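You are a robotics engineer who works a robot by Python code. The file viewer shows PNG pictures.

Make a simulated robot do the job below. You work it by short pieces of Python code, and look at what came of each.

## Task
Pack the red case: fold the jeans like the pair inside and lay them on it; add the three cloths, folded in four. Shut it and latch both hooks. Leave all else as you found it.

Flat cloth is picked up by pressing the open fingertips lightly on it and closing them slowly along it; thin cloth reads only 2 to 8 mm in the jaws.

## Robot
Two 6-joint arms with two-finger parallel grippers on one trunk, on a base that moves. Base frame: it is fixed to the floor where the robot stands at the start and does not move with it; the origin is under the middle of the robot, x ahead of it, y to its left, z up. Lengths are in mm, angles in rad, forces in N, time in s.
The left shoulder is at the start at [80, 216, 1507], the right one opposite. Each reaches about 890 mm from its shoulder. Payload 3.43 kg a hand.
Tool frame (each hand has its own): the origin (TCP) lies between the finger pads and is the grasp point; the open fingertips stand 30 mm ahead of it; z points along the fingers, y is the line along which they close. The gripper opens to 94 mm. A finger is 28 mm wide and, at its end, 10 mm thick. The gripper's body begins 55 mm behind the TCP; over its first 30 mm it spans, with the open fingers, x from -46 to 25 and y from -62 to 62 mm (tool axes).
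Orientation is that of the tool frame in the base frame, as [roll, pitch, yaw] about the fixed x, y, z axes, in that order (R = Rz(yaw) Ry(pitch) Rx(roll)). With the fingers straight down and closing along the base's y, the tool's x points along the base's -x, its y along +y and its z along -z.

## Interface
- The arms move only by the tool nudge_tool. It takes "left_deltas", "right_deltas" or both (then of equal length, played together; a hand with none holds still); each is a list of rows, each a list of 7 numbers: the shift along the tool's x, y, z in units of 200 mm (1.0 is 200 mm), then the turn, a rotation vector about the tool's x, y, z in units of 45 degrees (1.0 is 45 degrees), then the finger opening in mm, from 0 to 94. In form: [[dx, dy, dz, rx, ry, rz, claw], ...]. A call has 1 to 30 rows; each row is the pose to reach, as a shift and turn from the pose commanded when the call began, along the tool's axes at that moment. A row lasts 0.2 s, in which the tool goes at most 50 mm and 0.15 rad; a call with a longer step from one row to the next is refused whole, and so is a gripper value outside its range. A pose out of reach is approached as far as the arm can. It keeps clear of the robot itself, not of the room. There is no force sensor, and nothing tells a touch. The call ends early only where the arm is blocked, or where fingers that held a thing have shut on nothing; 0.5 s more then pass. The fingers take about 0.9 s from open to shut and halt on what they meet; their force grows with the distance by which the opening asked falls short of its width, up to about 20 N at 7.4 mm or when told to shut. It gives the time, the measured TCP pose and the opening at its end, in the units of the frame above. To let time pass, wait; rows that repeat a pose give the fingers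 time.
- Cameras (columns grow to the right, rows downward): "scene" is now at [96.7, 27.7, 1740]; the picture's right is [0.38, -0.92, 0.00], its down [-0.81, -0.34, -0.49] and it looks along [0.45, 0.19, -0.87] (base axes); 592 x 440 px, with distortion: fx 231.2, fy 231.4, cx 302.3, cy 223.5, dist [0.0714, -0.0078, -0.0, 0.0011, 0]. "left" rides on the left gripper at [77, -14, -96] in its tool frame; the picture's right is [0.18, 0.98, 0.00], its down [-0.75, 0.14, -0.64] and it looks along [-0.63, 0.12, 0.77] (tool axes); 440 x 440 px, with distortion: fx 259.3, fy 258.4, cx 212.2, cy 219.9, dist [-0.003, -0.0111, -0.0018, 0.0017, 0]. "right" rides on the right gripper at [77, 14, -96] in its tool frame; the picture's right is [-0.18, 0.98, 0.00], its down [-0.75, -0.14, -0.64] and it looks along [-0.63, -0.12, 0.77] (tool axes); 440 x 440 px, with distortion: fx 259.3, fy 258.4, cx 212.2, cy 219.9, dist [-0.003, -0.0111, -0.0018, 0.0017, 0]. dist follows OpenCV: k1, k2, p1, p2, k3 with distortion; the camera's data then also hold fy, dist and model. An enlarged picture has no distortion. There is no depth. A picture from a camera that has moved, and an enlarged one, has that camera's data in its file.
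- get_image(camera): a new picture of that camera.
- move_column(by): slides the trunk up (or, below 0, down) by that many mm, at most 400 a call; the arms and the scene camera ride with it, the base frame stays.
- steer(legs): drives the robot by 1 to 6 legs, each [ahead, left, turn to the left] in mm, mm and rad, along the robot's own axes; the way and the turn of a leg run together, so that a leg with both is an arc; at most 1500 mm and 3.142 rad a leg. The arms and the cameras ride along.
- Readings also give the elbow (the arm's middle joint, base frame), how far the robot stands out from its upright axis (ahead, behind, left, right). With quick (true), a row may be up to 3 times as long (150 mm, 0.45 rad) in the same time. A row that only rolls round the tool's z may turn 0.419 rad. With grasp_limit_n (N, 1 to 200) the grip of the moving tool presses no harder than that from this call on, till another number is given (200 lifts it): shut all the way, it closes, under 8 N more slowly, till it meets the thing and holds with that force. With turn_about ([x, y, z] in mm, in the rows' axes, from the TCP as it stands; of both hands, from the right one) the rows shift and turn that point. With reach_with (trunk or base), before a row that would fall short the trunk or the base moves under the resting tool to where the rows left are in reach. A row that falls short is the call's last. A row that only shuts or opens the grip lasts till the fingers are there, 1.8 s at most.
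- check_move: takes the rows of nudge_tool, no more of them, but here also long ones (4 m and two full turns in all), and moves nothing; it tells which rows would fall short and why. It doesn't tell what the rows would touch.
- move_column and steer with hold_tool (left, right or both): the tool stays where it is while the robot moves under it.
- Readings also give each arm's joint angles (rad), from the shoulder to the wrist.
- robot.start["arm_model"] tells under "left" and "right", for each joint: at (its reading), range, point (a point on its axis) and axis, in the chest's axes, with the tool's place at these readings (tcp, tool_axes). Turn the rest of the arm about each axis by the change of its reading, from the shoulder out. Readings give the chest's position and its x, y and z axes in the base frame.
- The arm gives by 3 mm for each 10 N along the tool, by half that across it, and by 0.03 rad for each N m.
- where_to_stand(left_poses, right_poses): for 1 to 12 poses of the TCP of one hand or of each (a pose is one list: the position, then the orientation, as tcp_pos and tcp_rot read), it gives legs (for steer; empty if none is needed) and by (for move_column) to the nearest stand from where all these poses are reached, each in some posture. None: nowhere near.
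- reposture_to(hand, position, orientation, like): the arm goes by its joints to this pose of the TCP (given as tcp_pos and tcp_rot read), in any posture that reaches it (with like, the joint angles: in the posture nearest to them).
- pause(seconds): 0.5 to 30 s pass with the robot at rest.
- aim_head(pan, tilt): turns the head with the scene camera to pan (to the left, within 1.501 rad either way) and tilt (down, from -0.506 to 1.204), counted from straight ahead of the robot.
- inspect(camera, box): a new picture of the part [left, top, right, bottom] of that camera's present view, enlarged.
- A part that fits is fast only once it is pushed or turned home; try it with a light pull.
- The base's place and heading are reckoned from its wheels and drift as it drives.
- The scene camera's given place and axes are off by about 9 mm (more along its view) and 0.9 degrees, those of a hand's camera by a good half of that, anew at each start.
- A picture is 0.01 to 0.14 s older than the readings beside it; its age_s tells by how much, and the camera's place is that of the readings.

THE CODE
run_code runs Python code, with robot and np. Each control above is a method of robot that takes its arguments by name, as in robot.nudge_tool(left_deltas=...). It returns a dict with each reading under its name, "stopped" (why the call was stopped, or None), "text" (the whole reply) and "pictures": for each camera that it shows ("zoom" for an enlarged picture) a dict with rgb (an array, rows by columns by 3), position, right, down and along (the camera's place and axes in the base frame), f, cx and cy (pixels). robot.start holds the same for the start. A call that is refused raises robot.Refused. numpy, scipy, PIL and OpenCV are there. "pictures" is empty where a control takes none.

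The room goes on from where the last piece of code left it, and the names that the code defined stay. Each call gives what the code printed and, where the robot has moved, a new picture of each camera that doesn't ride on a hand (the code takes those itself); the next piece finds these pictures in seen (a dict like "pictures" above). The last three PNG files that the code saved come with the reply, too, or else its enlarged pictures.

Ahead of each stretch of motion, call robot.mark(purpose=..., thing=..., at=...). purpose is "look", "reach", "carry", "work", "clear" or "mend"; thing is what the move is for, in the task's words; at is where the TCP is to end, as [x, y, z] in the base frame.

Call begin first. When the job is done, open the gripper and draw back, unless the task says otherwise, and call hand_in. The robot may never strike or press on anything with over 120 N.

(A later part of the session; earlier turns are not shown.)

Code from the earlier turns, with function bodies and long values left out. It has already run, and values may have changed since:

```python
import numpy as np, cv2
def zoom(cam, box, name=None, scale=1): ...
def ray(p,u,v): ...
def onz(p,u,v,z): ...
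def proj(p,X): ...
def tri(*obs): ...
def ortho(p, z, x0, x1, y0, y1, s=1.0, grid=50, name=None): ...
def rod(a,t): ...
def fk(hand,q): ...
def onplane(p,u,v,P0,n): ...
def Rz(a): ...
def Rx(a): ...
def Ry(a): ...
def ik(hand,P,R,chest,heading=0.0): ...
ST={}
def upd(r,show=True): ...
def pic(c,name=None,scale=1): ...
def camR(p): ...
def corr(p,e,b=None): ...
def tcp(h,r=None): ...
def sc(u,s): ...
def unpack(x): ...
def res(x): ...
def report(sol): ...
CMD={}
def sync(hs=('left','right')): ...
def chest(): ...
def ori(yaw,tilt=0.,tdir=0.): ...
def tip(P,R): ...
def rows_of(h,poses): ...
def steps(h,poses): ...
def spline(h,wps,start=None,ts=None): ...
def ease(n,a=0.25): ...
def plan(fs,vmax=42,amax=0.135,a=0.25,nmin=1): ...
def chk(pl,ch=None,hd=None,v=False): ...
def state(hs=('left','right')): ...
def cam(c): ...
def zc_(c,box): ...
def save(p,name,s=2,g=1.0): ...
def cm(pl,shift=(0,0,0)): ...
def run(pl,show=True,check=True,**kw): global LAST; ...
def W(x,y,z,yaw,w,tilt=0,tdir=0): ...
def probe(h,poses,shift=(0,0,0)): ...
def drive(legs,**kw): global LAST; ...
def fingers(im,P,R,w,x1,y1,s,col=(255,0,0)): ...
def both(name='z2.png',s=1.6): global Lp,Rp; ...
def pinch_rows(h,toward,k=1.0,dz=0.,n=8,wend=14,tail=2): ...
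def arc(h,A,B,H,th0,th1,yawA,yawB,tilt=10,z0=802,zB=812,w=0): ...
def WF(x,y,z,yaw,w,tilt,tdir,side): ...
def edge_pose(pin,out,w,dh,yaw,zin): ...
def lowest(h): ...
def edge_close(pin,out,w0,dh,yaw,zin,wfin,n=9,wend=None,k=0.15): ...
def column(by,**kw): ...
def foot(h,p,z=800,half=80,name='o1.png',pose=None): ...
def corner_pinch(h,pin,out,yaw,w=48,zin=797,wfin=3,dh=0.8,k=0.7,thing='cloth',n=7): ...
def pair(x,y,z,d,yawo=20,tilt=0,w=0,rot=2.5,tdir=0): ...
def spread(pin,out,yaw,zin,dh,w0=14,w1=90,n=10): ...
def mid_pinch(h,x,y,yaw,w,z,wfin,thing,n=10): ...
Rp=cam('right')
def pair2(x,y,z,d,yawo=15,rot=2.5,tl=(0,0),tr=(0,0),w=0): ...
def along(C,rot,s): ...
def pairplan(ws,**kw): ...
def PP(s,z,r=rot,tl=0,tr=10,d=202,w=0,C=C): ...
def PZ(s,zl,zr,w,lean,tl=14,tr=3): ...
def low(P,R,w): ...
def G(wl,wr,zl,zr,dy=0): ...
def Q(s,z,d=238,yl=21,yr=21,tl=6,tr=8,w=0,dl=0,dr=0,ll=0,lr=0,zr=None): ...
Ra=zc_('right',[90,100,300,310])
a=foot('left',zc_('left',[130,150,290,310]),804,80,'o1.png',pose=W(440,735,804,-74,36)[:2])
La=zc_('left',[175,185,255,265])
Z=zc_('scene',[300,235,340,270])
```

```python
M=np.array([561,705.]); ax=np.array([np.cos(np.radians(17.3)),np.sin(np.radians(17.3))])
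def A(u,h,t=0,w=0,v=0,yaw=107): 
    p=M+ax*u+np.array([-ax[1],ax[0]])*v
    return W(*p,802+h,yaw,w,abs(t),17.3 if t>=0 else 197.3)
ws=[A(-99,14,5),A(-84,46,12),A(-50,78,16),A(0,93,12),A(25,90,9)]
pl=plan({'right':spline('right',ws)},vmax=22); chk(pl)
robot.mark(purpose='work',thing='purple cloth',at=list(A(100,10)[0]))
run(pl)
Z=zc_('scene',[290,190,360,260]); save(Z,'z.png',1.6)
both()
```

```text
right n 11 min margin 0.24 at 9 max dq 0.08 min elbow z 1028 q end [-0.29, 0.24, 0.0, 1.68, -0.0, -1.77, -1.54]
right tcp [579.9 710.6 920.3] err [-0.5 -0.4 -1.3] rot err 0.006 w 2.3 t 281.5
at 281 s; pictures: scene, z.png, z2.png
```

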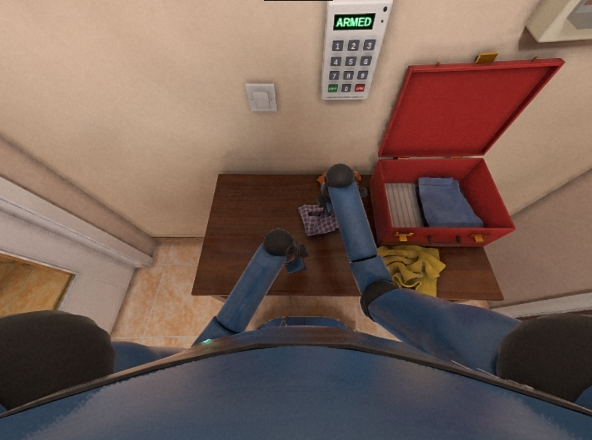

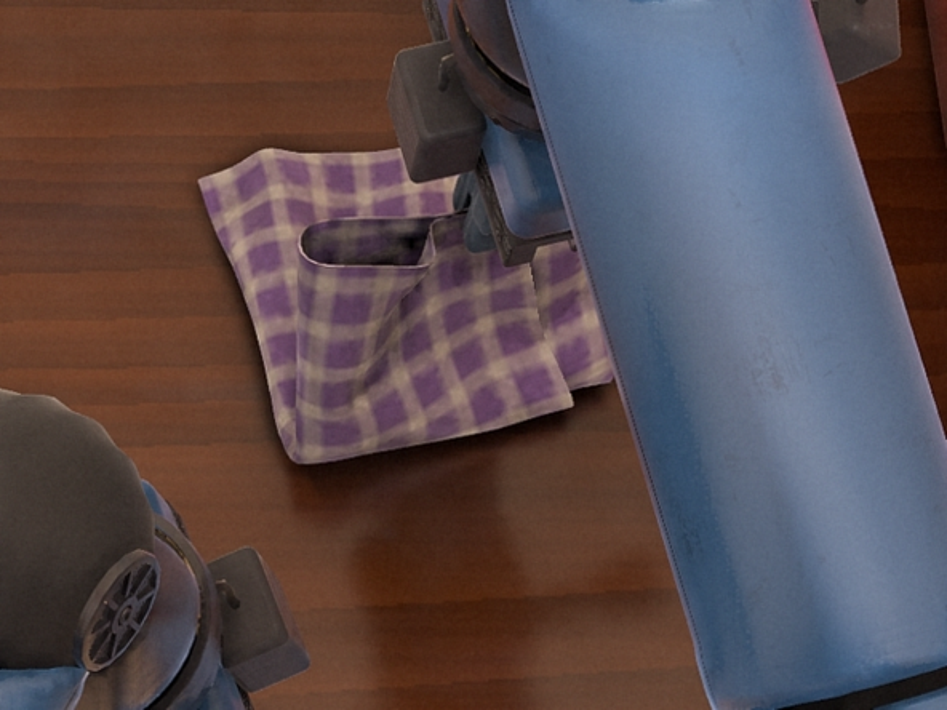

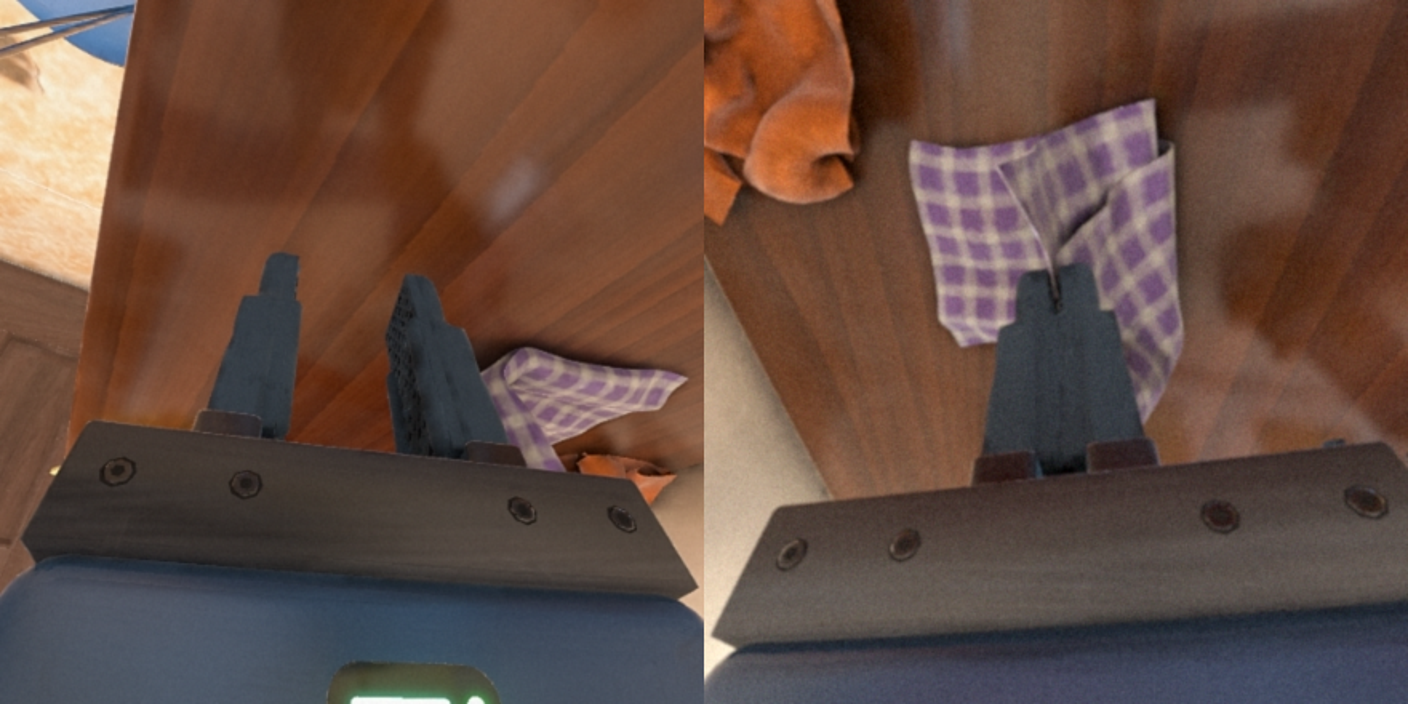

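```python
ws=[A(55,77,6),A(82,50,2),A(96,24,0)]
pl=plan({'right':spline('right',ws)},vmax=20); chk(pl)
run(pl)
Z=zc_('scene',[290,190,360,260]); save(Z,'z.png',1.6)
both()
ortho(Z,806,520,720,660,860,4,20,'o.png')
```

```text
right n 7 min margin 0.24 at 0 max dq 0.13 min elbow z 1052 q end [-0.29, 0.56, 0.0, 0.99, 0.0, -1.55, -1.55]
right tcp [651.7 732.8 854.6] err [-1.  -0.7 -1.4] rot err 0.003 w 2.3 t 283.2
at 283 s; pictures: scene, z.png, z2.png, o.png
```

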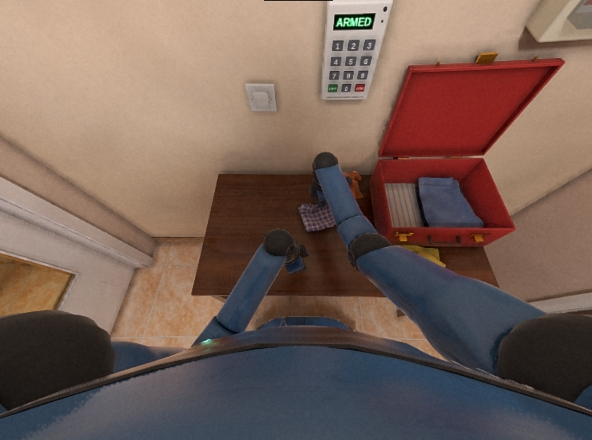

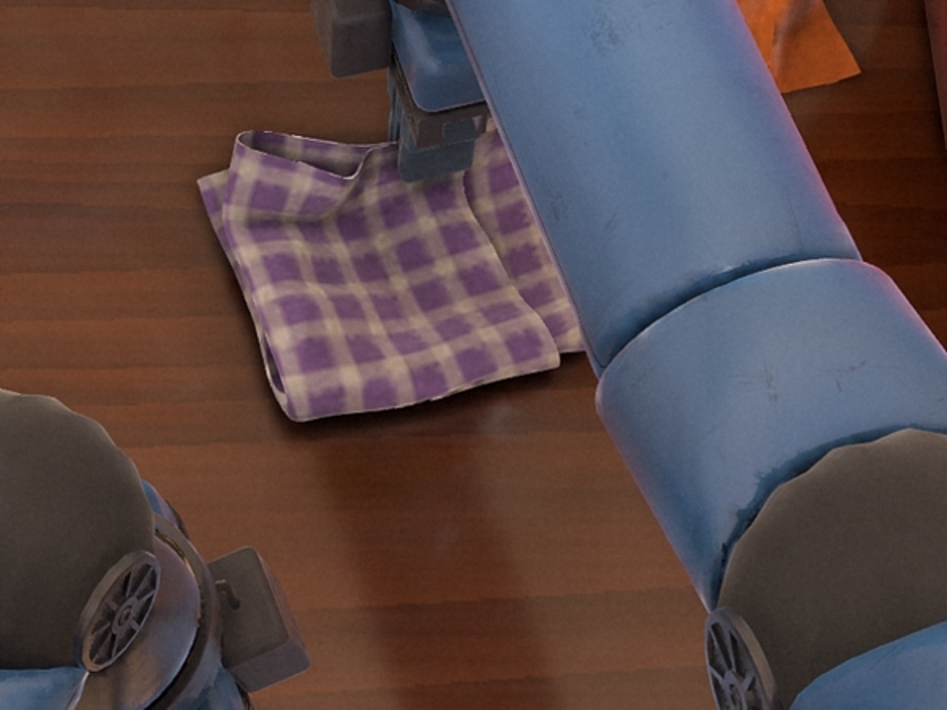

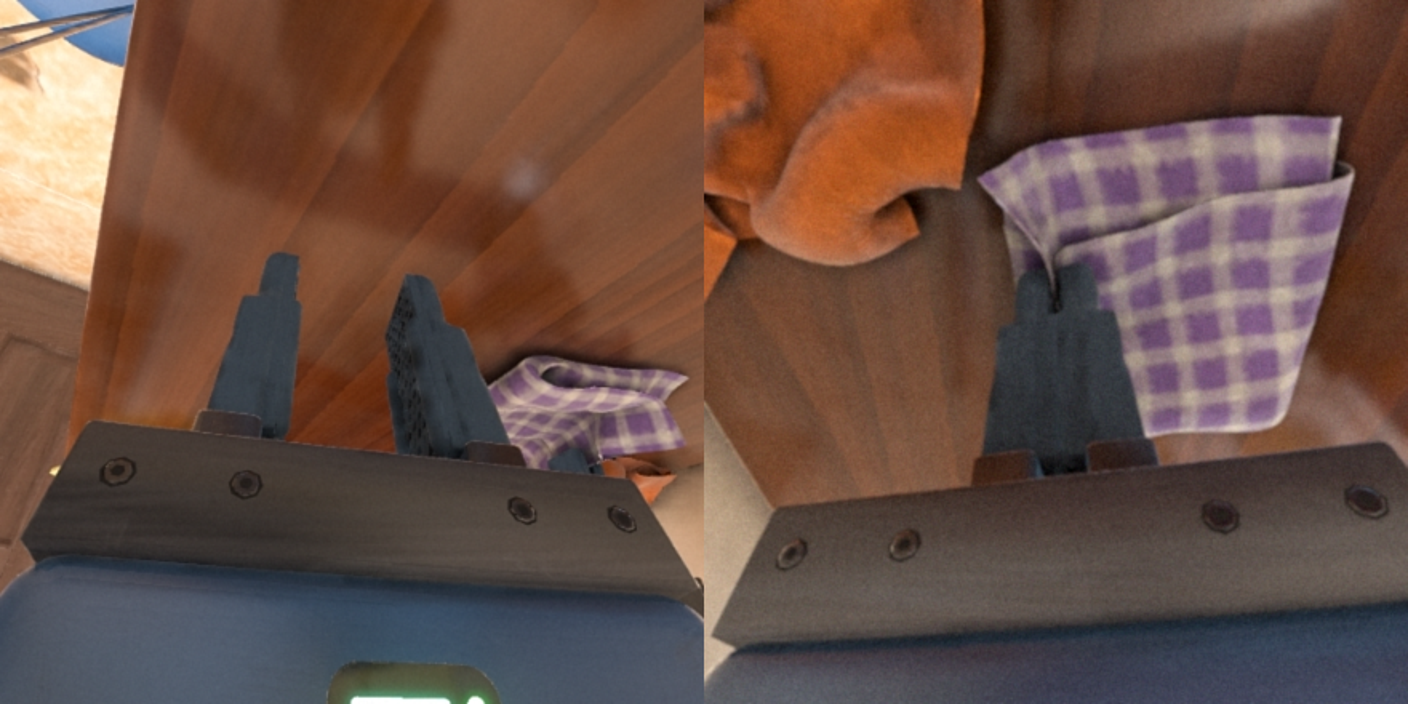

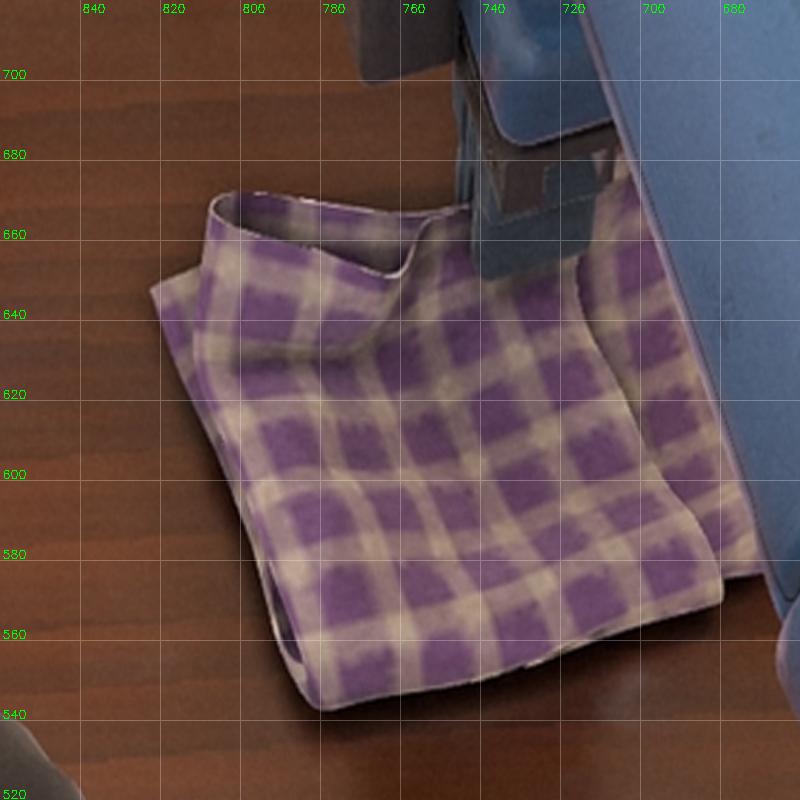

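```python
pin=M+ax*89
a=foot('right',zc_('right',[60,40,300,280]),802,80,'o1.png',pose=edge_pose(pin,17.3,42,5,107.3,802.5)[:2]); print(pin, ST['right_width'])
Rz_=cam('right'); print([np.round(onz(Rp,(u-704)/1.6,v/1.6,802),0) for u,v in ((1005,230),(1013,280),(1340,117),(1353,170),(962,188),(918,235))])
```

```text
[646.  731.5] 2.3
[array([674., 722., 802.]), array([669., 742., 802.]), array([573., 674., 802.]), array([560., 688., 802.]), array([689., 708., 802.]), array([705., 727., 802.])]
at 283 s; pictures: o1.png
```

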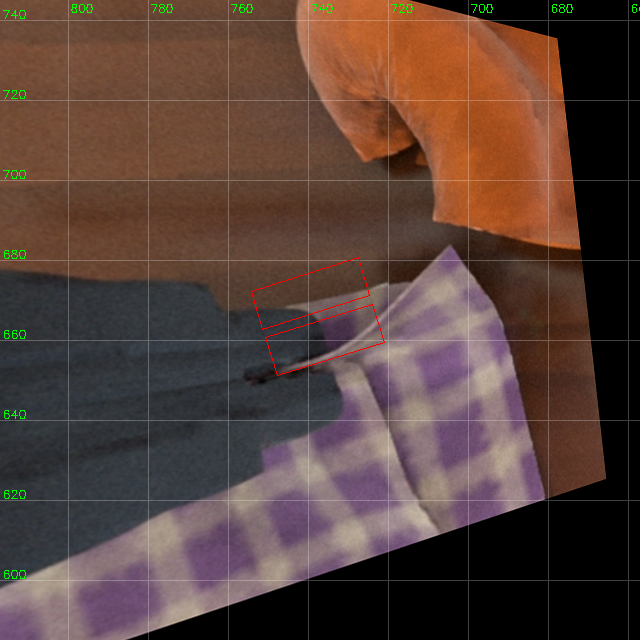

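```python
pin=M+ax*86
rows=[A(97,17,0),A(99,13,0,w=12),A(102,13,2,w=26),edge_pose(pin,17.3,37,4,107.3,817),edge_pose(pin,17.3,37,5,107.3,811),edge_pose(pin,17.3,37,5,107.3,805),edge_pose(pin,17.3,37,5,107.3,802)]
rows+=edge_close(pin,17.3,37,5,107.3,802,6,n=6,wend=15,k=0.5)
pl={'right':rows}; chk(pl,v=True); print(steps('right',rows))
robot.mark(purpose='reach',thing='purple cloth',at=list(rows[-1][0]))
run(pl); print(lowest('right'))
Z=zc_('scene',[290,190,360,260]); save(Z,'z.png',1.6)
both()
```

```text
right n 15 min margin -9 at 11 max dq 0.25 min elbow z 1103 q end [-0.28, 0.86, 0.0, 0.33, 0.0, -1.35, -1.55]
[0.48, 0.5, 0.52, 0.51, 0.55, 0.52, 0.5, 0.47, 0.44, 0.39, 0.3, -9, -9, -9, -9]
(np.float64(7.071067811865457), 0.12022997319201104)
right tcp [659.9 735.4 833.8] err [ 0.9 -0.1  3.9] rot err 0.027 w 5.3 t 286.7
[804.7, 802.1]
at 287 s; pictures: scene, z.png, z2.png
```

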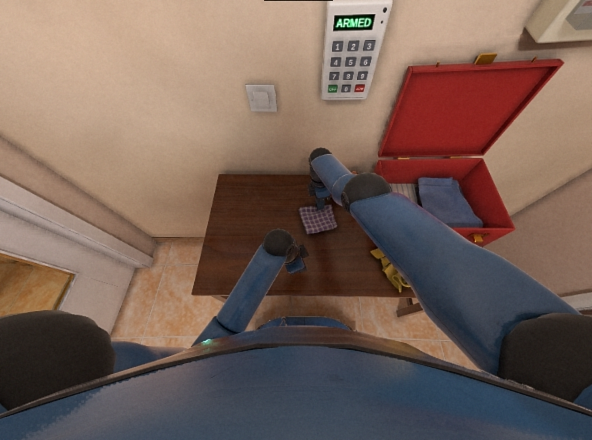

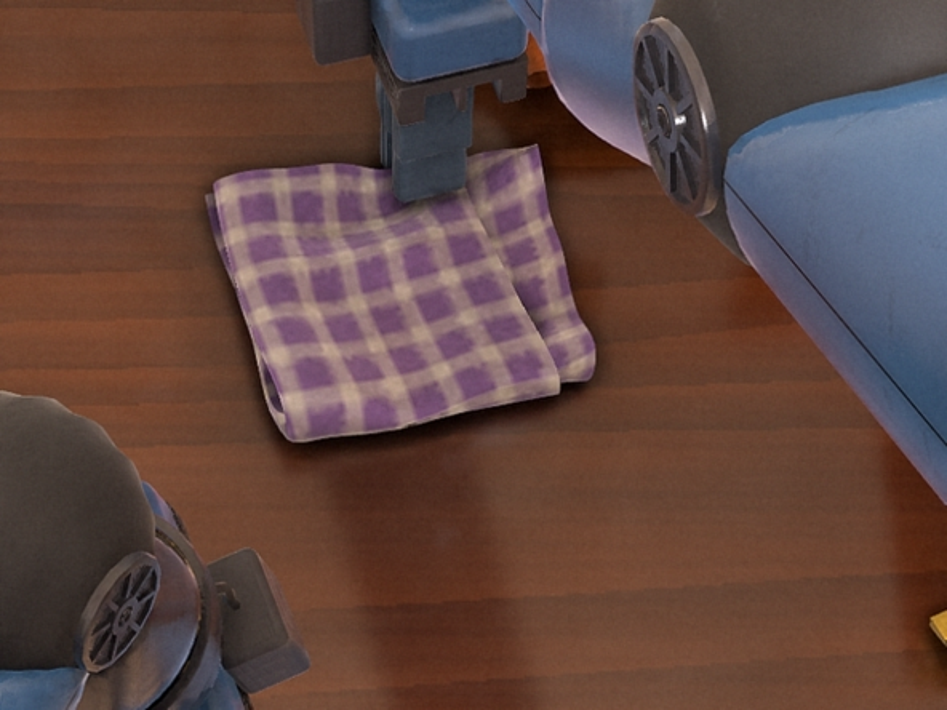

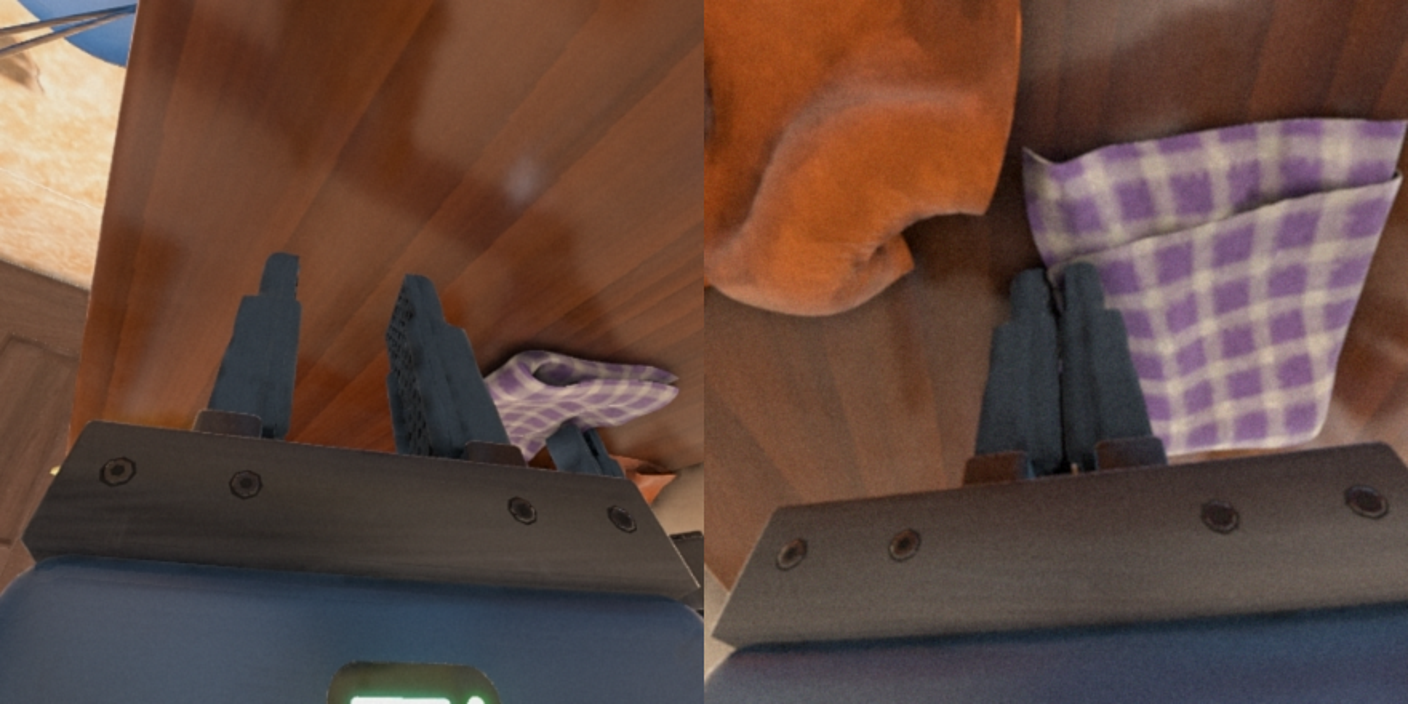

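```python
ws=[A(98,20,-2),A(75,62,4),A(35,98,12),A(20,130,16,v=-8,yaw=104)]
pl=plan({'right':spline('right',ws)},vmax=22); chk(pl)
robot.mark(purpose='carry',thing='purple cloth',at=[650,436,845])
run(pl)
both(); save(zc_('scene',[290,170,360,240]),'z.png',1.4)
Z=zc_('scene',[360,130,480,260]); ortho(Z,939,440,860,280,620,2,20,'o.png')
```

```text
right n 12 min margin -9 at 0 max dq 0.24 min elbow z 1043 q end [-0.27, 0.18, 0.0, 1.87, -0.0, -1.78, -1.51]
right tcp [571.1 699.2 959. ] err [-3.5 -1.7 -1.8] rot err 0.02 w 1.9 t 289.6
at 290 s; pictures: scene, z2.png, z.png, o.png
```

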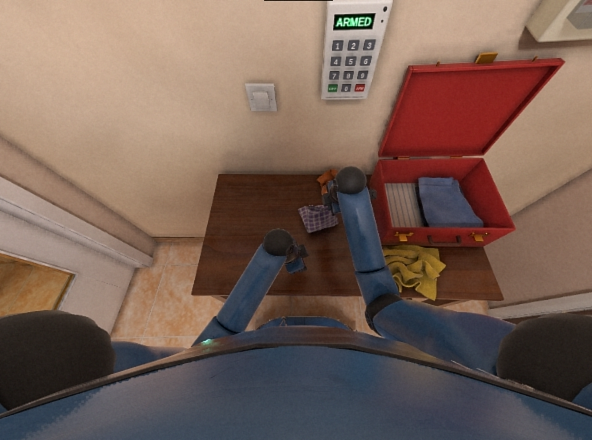

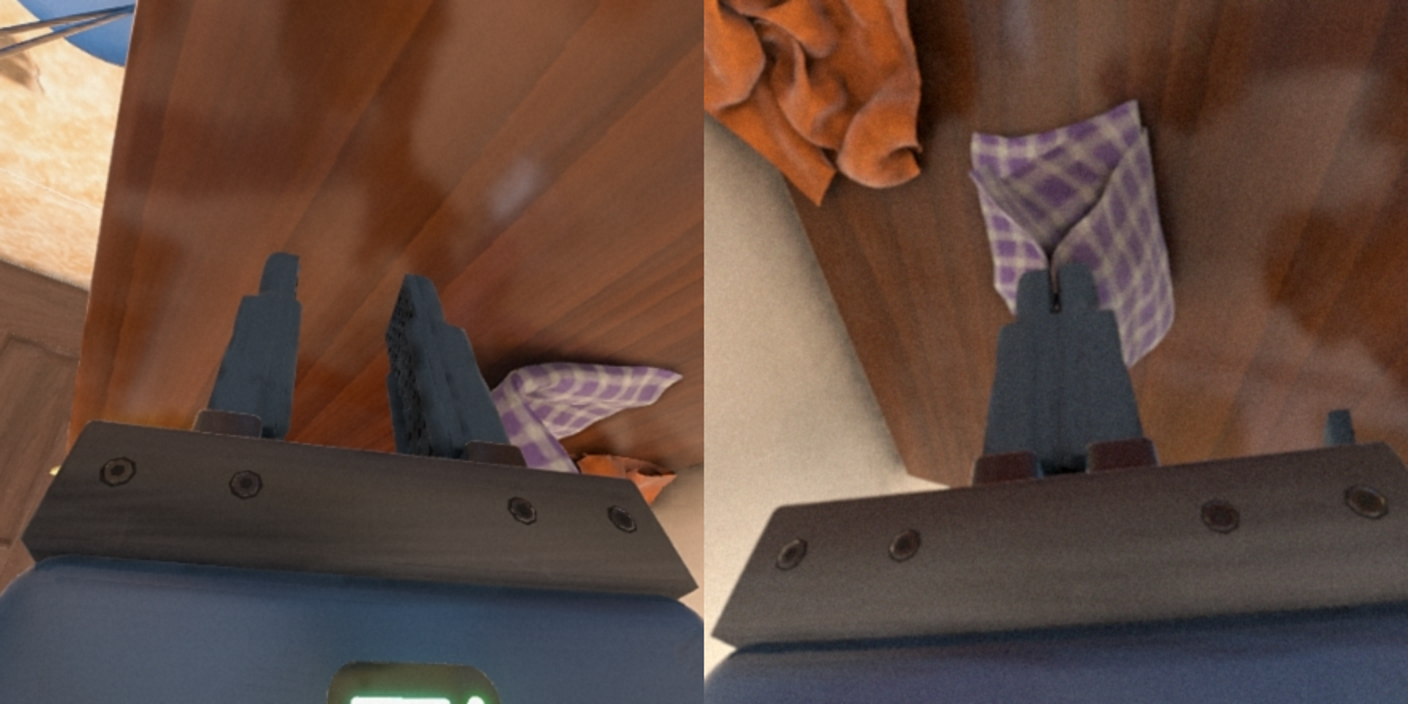

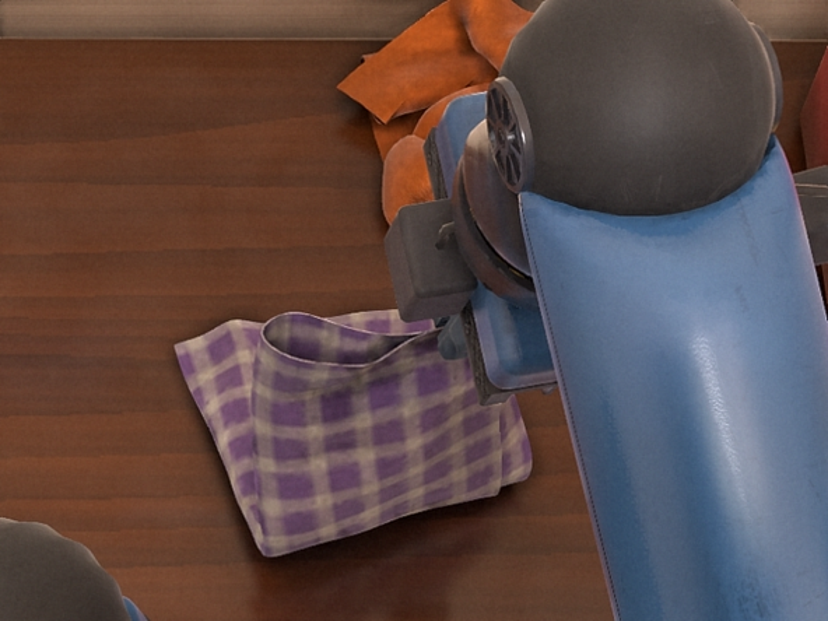

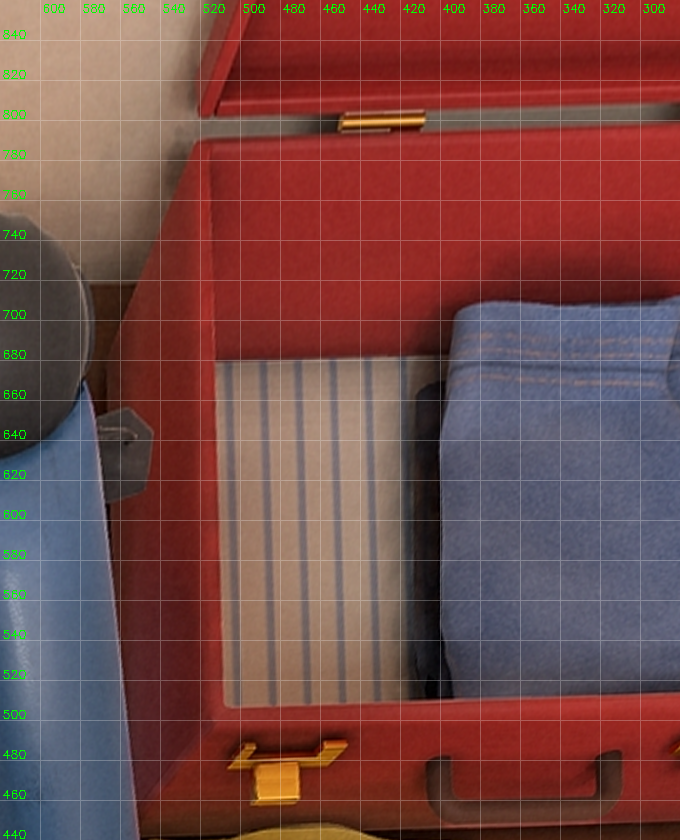

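```python
state(['right']); sync(['right'])
Z=zc_('scene',[290,190,360,260]); ortho(Z,802,520,720,660,860,4,20,'o.png')
a=foot('right',zc_('right',[130,40,330,240]),802,100,'o1.png')
```

```text
right tcp [571.1 699.2 959. ] err [-3.5 -1.7 -1.8] rot err 0.02 w 1.9 t 289.6
at 290 s; pictures: o.png, o1.png
```

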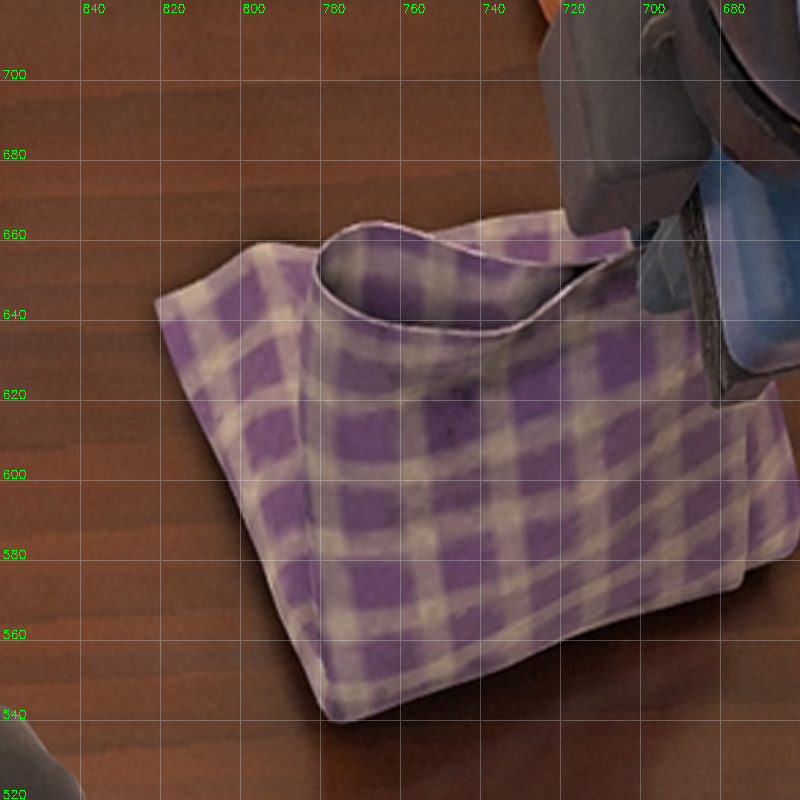

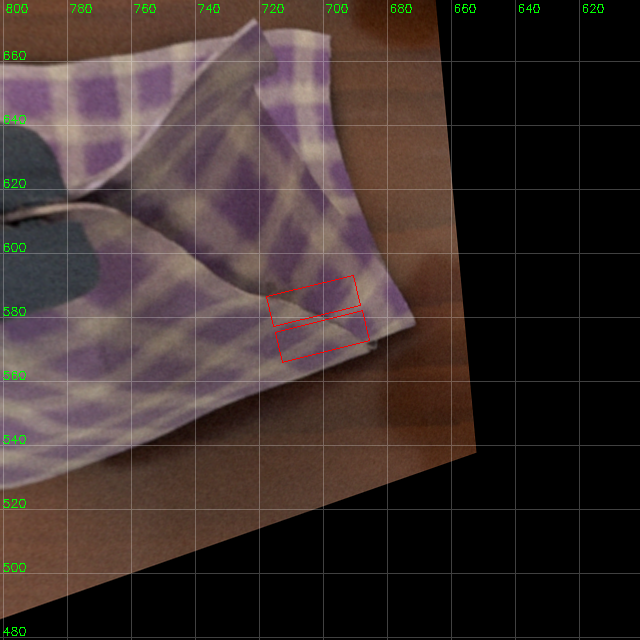

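```python
ws=[A(-35,112,20,v=-3,yaw=106),A(-90,88,24),A(-135,72,24)]
pl=plan({'right':spline('right',ws)},vmax=24); chk(pl)
robot.mark(purpose='mend',thing='purple cloth',at=list(ws[-1][0]))
run(pl)
Z=zc_('scene',[285,195,360,270]); ortho(Z,802,420,700,620,900,3,20,'o.png')
both()
```

```text
right n 9 min margin 0.26 at 0 max dq 0.08 min elbow z 1027 q end [-0.32, -0.39, 0.0, 2.22, -0.02, -1.41, -1.52]
right tcp [420.9 661.3 900.6] err [ 0.4  0.1 -0.8] rot err 0.005 w 1.9 t 292.0
at 292 s; pictures: scene, o.png, z2.png
```

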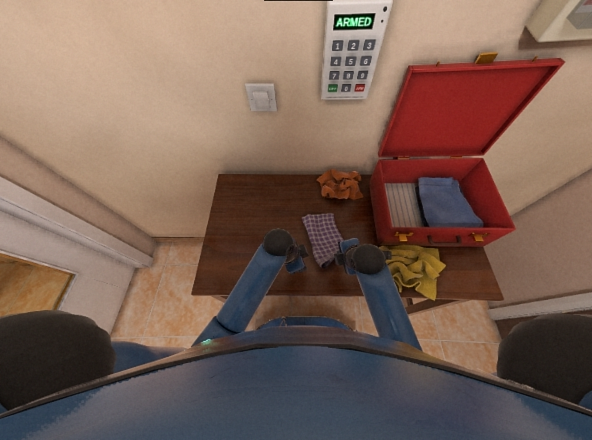

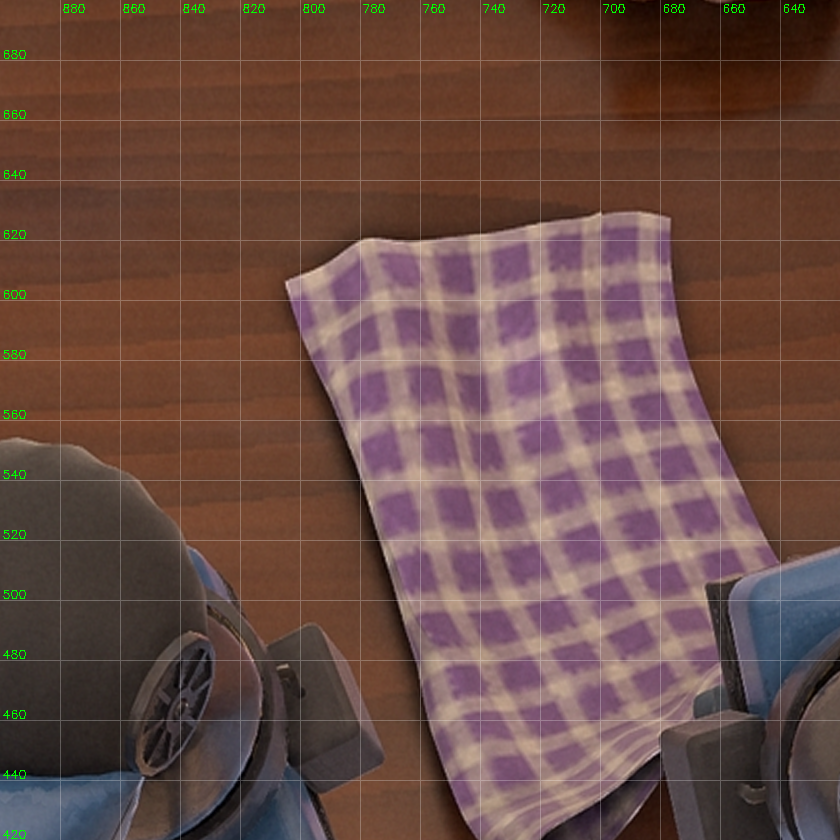

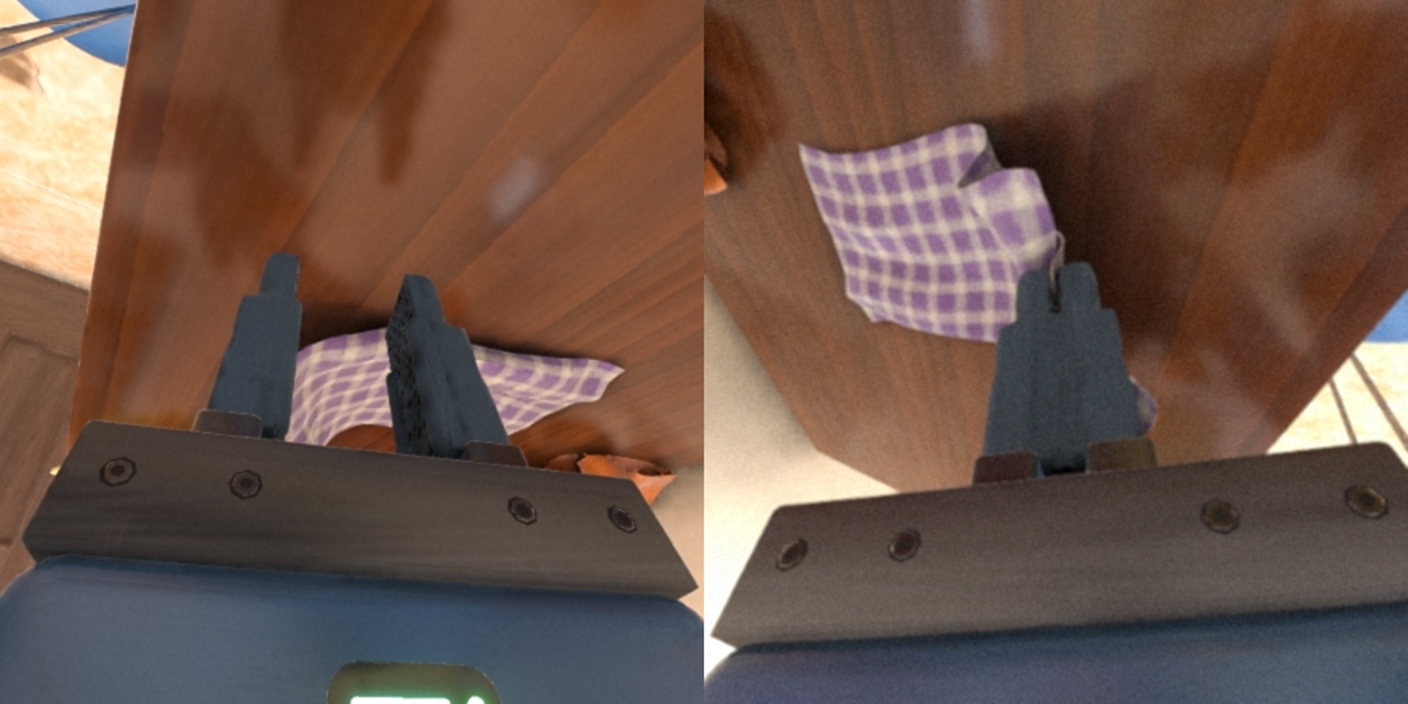

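```python
a=zc_('right',[130,60,270,200]); b=zc_('left',[150,190,260,300]); Z=zc_('scene',[305,240,350,275])
save(np.hstack([a['rgb'],b['rgb']]),'z.png',1.6); save(Z,'z3.png',1.5)
```

```text
at 292 s; pictures: z.png, z3.png
```

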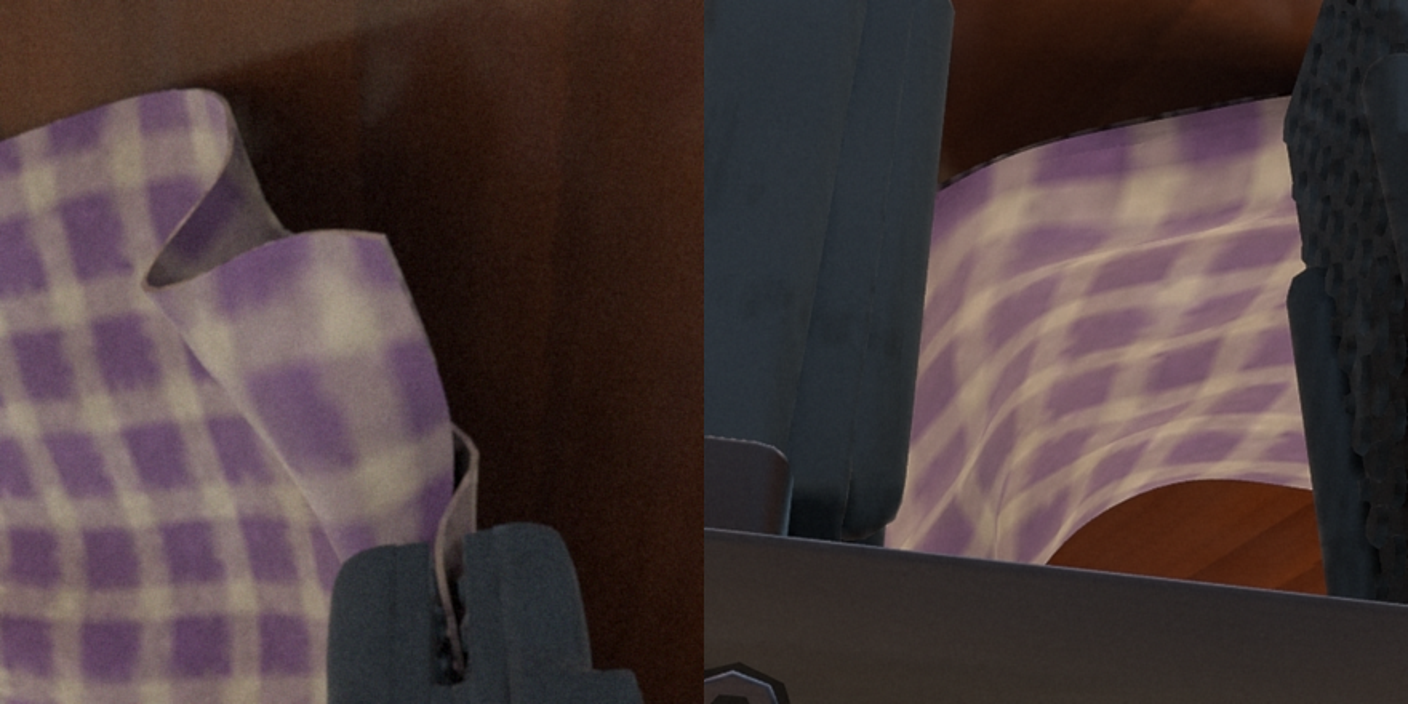

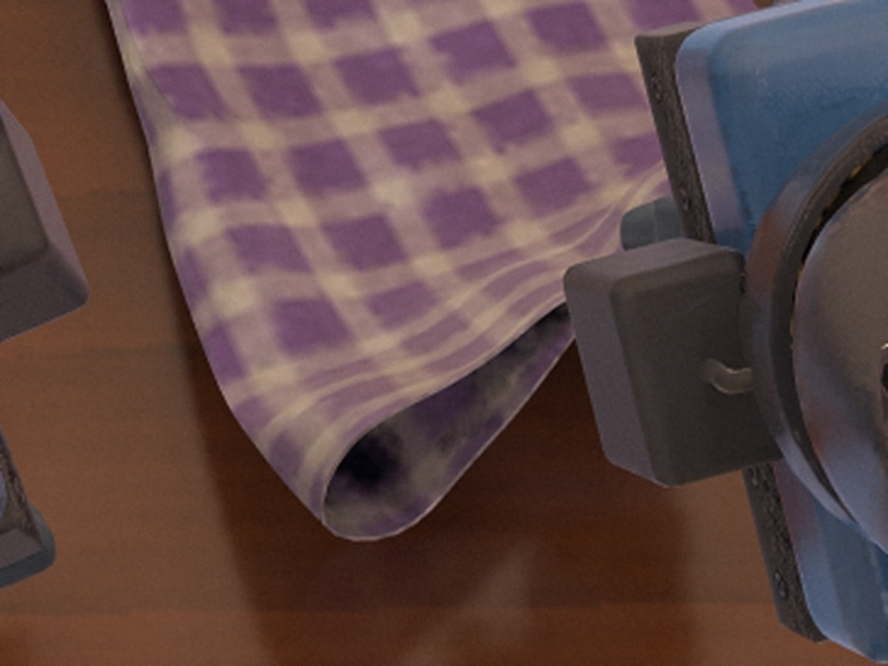

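```python
ws=[A(-102,100,20),A(-55,112,14),A(-10,102,6),A(24,76,-2),A(40,50,-8)]
pl=plan({'right':spline('right',ws)},vmax=20); chk(pl,v=True)
robot.mark(purpose='work',thing='purple cloth',at=list(A(52,15)[0]))
run(pl)
Z=zc_('scene',[285,195,360,270]); ortho(Z,804,470,670,640,840,4,20,'o.png')
both()
```

```text
right n 15 min margin 0.12 at 9 max dq 0.13 min elbow z 1027 q end [-0.29, 0.47, 0.0, 1.22, 0.0, -1.83, -1.54]
[0.34, 0.34, 0.34, 0.36, 0.29, 0.23, 0.19, 0.15, 0.13, 0.12, 0.12, 0.13, 0.15, 0.17, 0.18]
right tcp [602.9 718.6 881.6] err [-0.3  0.5 -0.1] rot err 0.005 w 1.9 t 295.3
at 295 s; pictures: scene, o.png, z2.png
```

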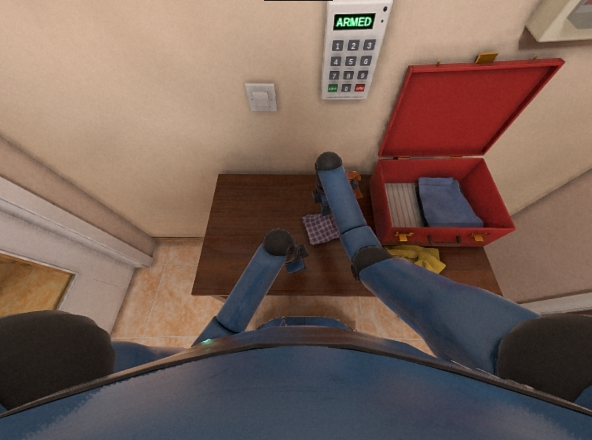

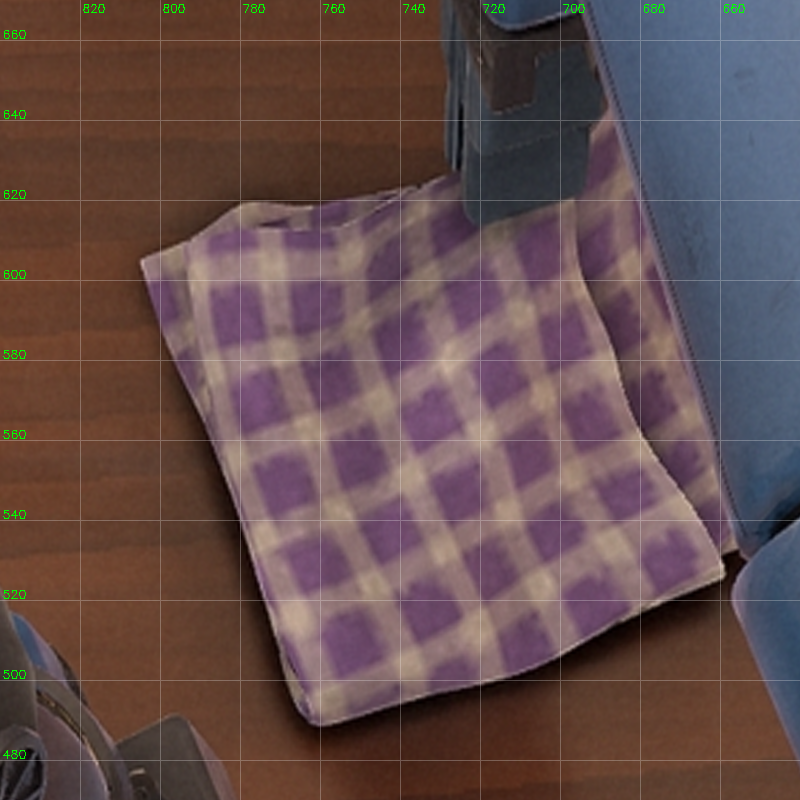

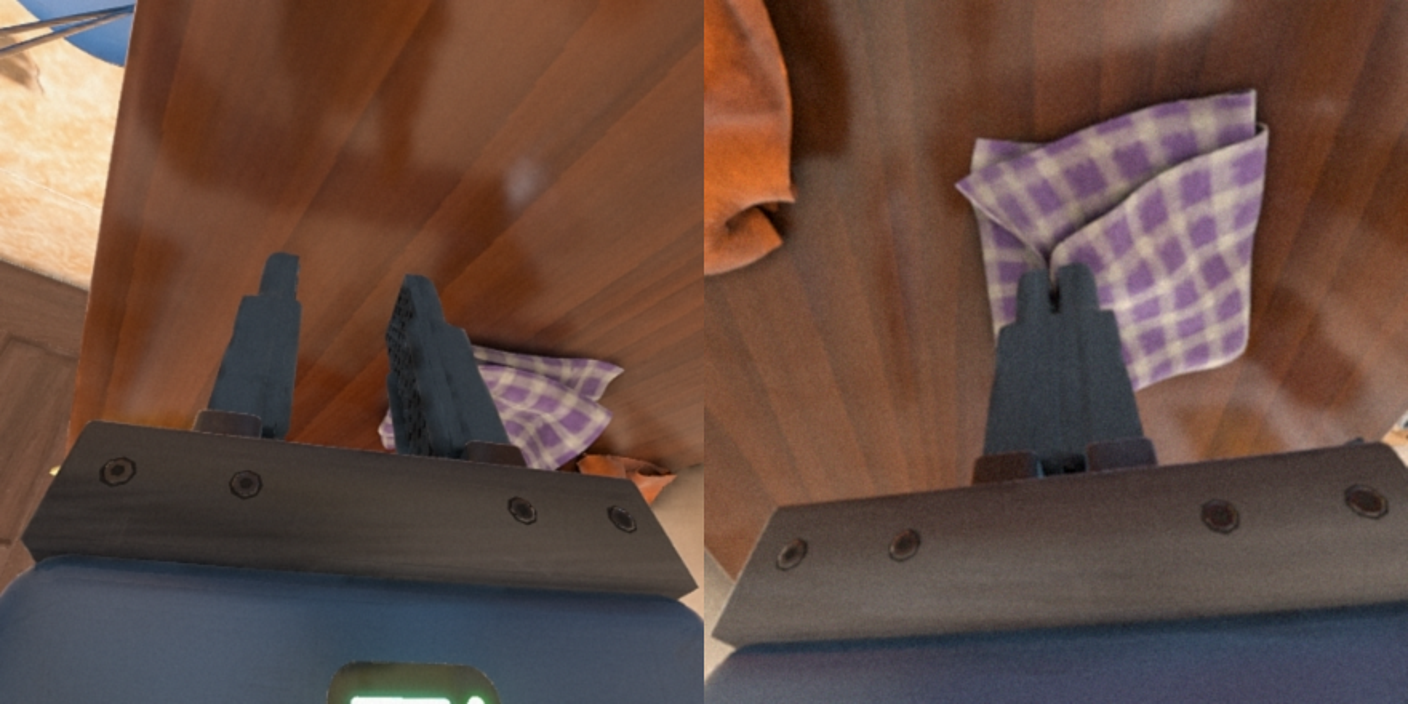

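```python
pin=M+ax*33
rows=[A(47,34,-11),A(52,20,-13),A(54,13,-13),A(56,13,-11,w=14),A(57,14,-8,w=30),edge_pose(pin,17.3,42,5.8,107.3,818),edge_pose(pin,17.3,42,5.8,107.3,811),edge_pose(pin,17.3,42,5.8,107.3,805),edge_pose(pin,17.3,42,5.8,107.3,801)]
pl={'right':rows}; chk(pl,v=True); print(steps('right',rows))
chk({'right':edge_close(pin,17.3,42,5.8,107.3,801,6,n=6,wend=15,k=0.2)},v=True)
run(pl); print(lowest('right'))
both(); save(zc_('right',[160,100,280,220]),'z.png',1.6)
```

```text
right n 9 min margin 0.23 at 0 max dq 0.15 min elbow z 1092 q end [-0.29, 0.51, 0.0, 0.98, 0.0, -1.6, -1.55]
[0.23, 0.29, 0.32, 0.33, 0.34, 0.34, 0.37, 0.39, 0.4]
(np.float64(18.369789410301895), 0.05235987755982985)
right n 8 min margin 0.34 at 6 max dq 0.06 min elbow z 1095 q end [-0.29, 0.58, 0.0, 0.86, 0.0, -1.67, -1.55]
[0.4, 0.39, 0.38, 0.37, 0.36, 0.35, 0.34, 0.34]
right tcp [615.9 722.5 832.9] err [0.3 0.5 4.4] rot err 0.01 w 41.4 t 297.5
[805.2, 799.9]
at 297 s; pictures: scene, z2.png, z.png
```

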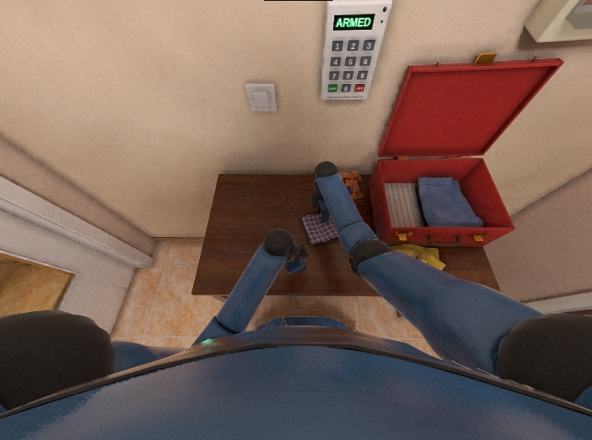

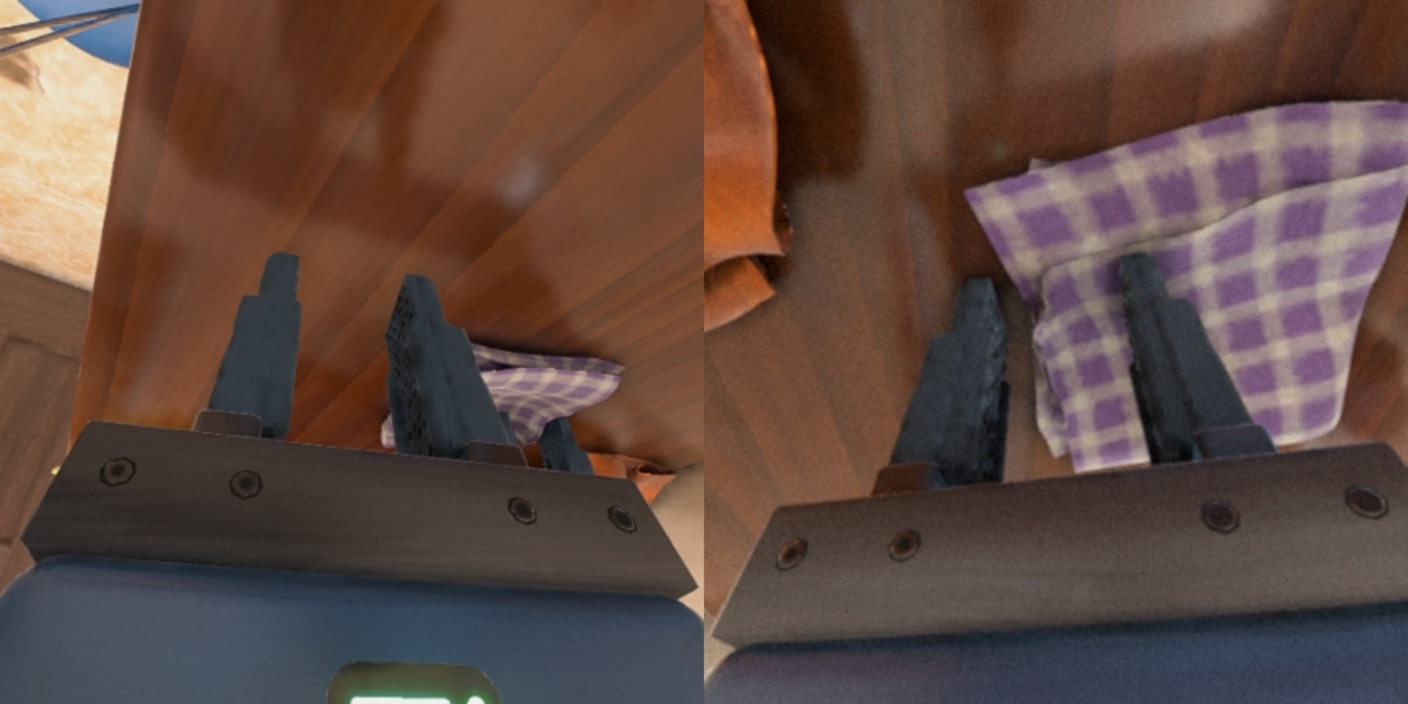

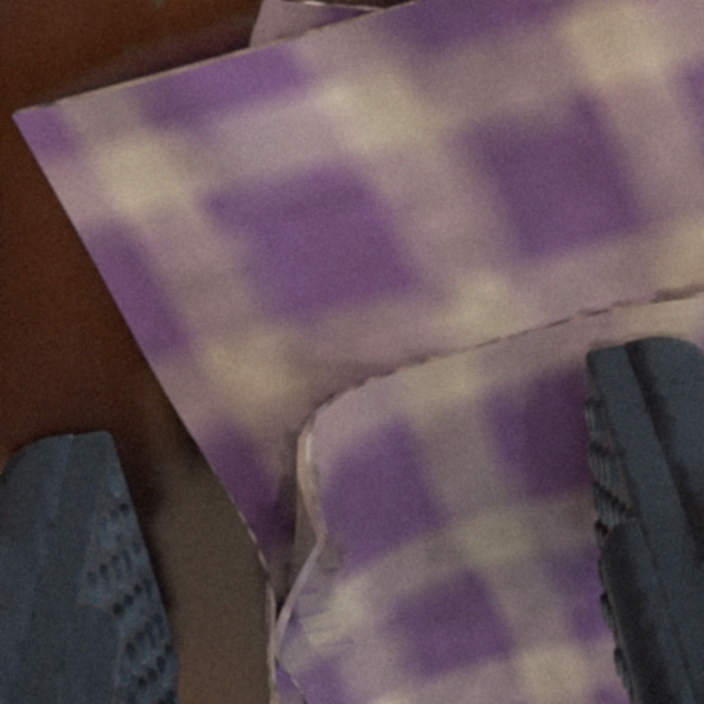

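```python
robot.mark(purpose='reach',thing='purple cloth',at=list(edge_pose(pin,17.3,42,6.8,107.3,801.3)[0]))
rows=[edge_pose(pin,17.3,42,6.8,107.3,801.3)]+edge_close(pin,17.3,42,6.8,107.3,801.3,6,n=7,wend=15,k=0.3)
run({'right':rows}); print(lowest('right'))
save(zc_('right',[160,100,280,220]),'z3.png',1.4)
u0=float((CMD['right'][0][:2]+30*CMD['right'][1][:2,2]-M)@ax); print(u0)
robot.mark(purpose='carry',thing='purple cloth',at=[650,436,845])
pl=plan({'right':spline('right',[A(u0-1,14,-14),A(u0-12,45,-6)])},vmax=14); run(pl)
both()
```

```text
right tcp [610.4 720.7 832.9] err [2.4 1.  4.8] rot err 0.01 w 7.6 t 299.6
[804.9, 800.3]
41.11722938529736
right tcp [591.9 714.4 876.9] err [ 0.1 -0.2  0.1] rot err 0.004 w 2.3 t 301.1
at 301 s; pictures: scene, z3.png, z2.png
```

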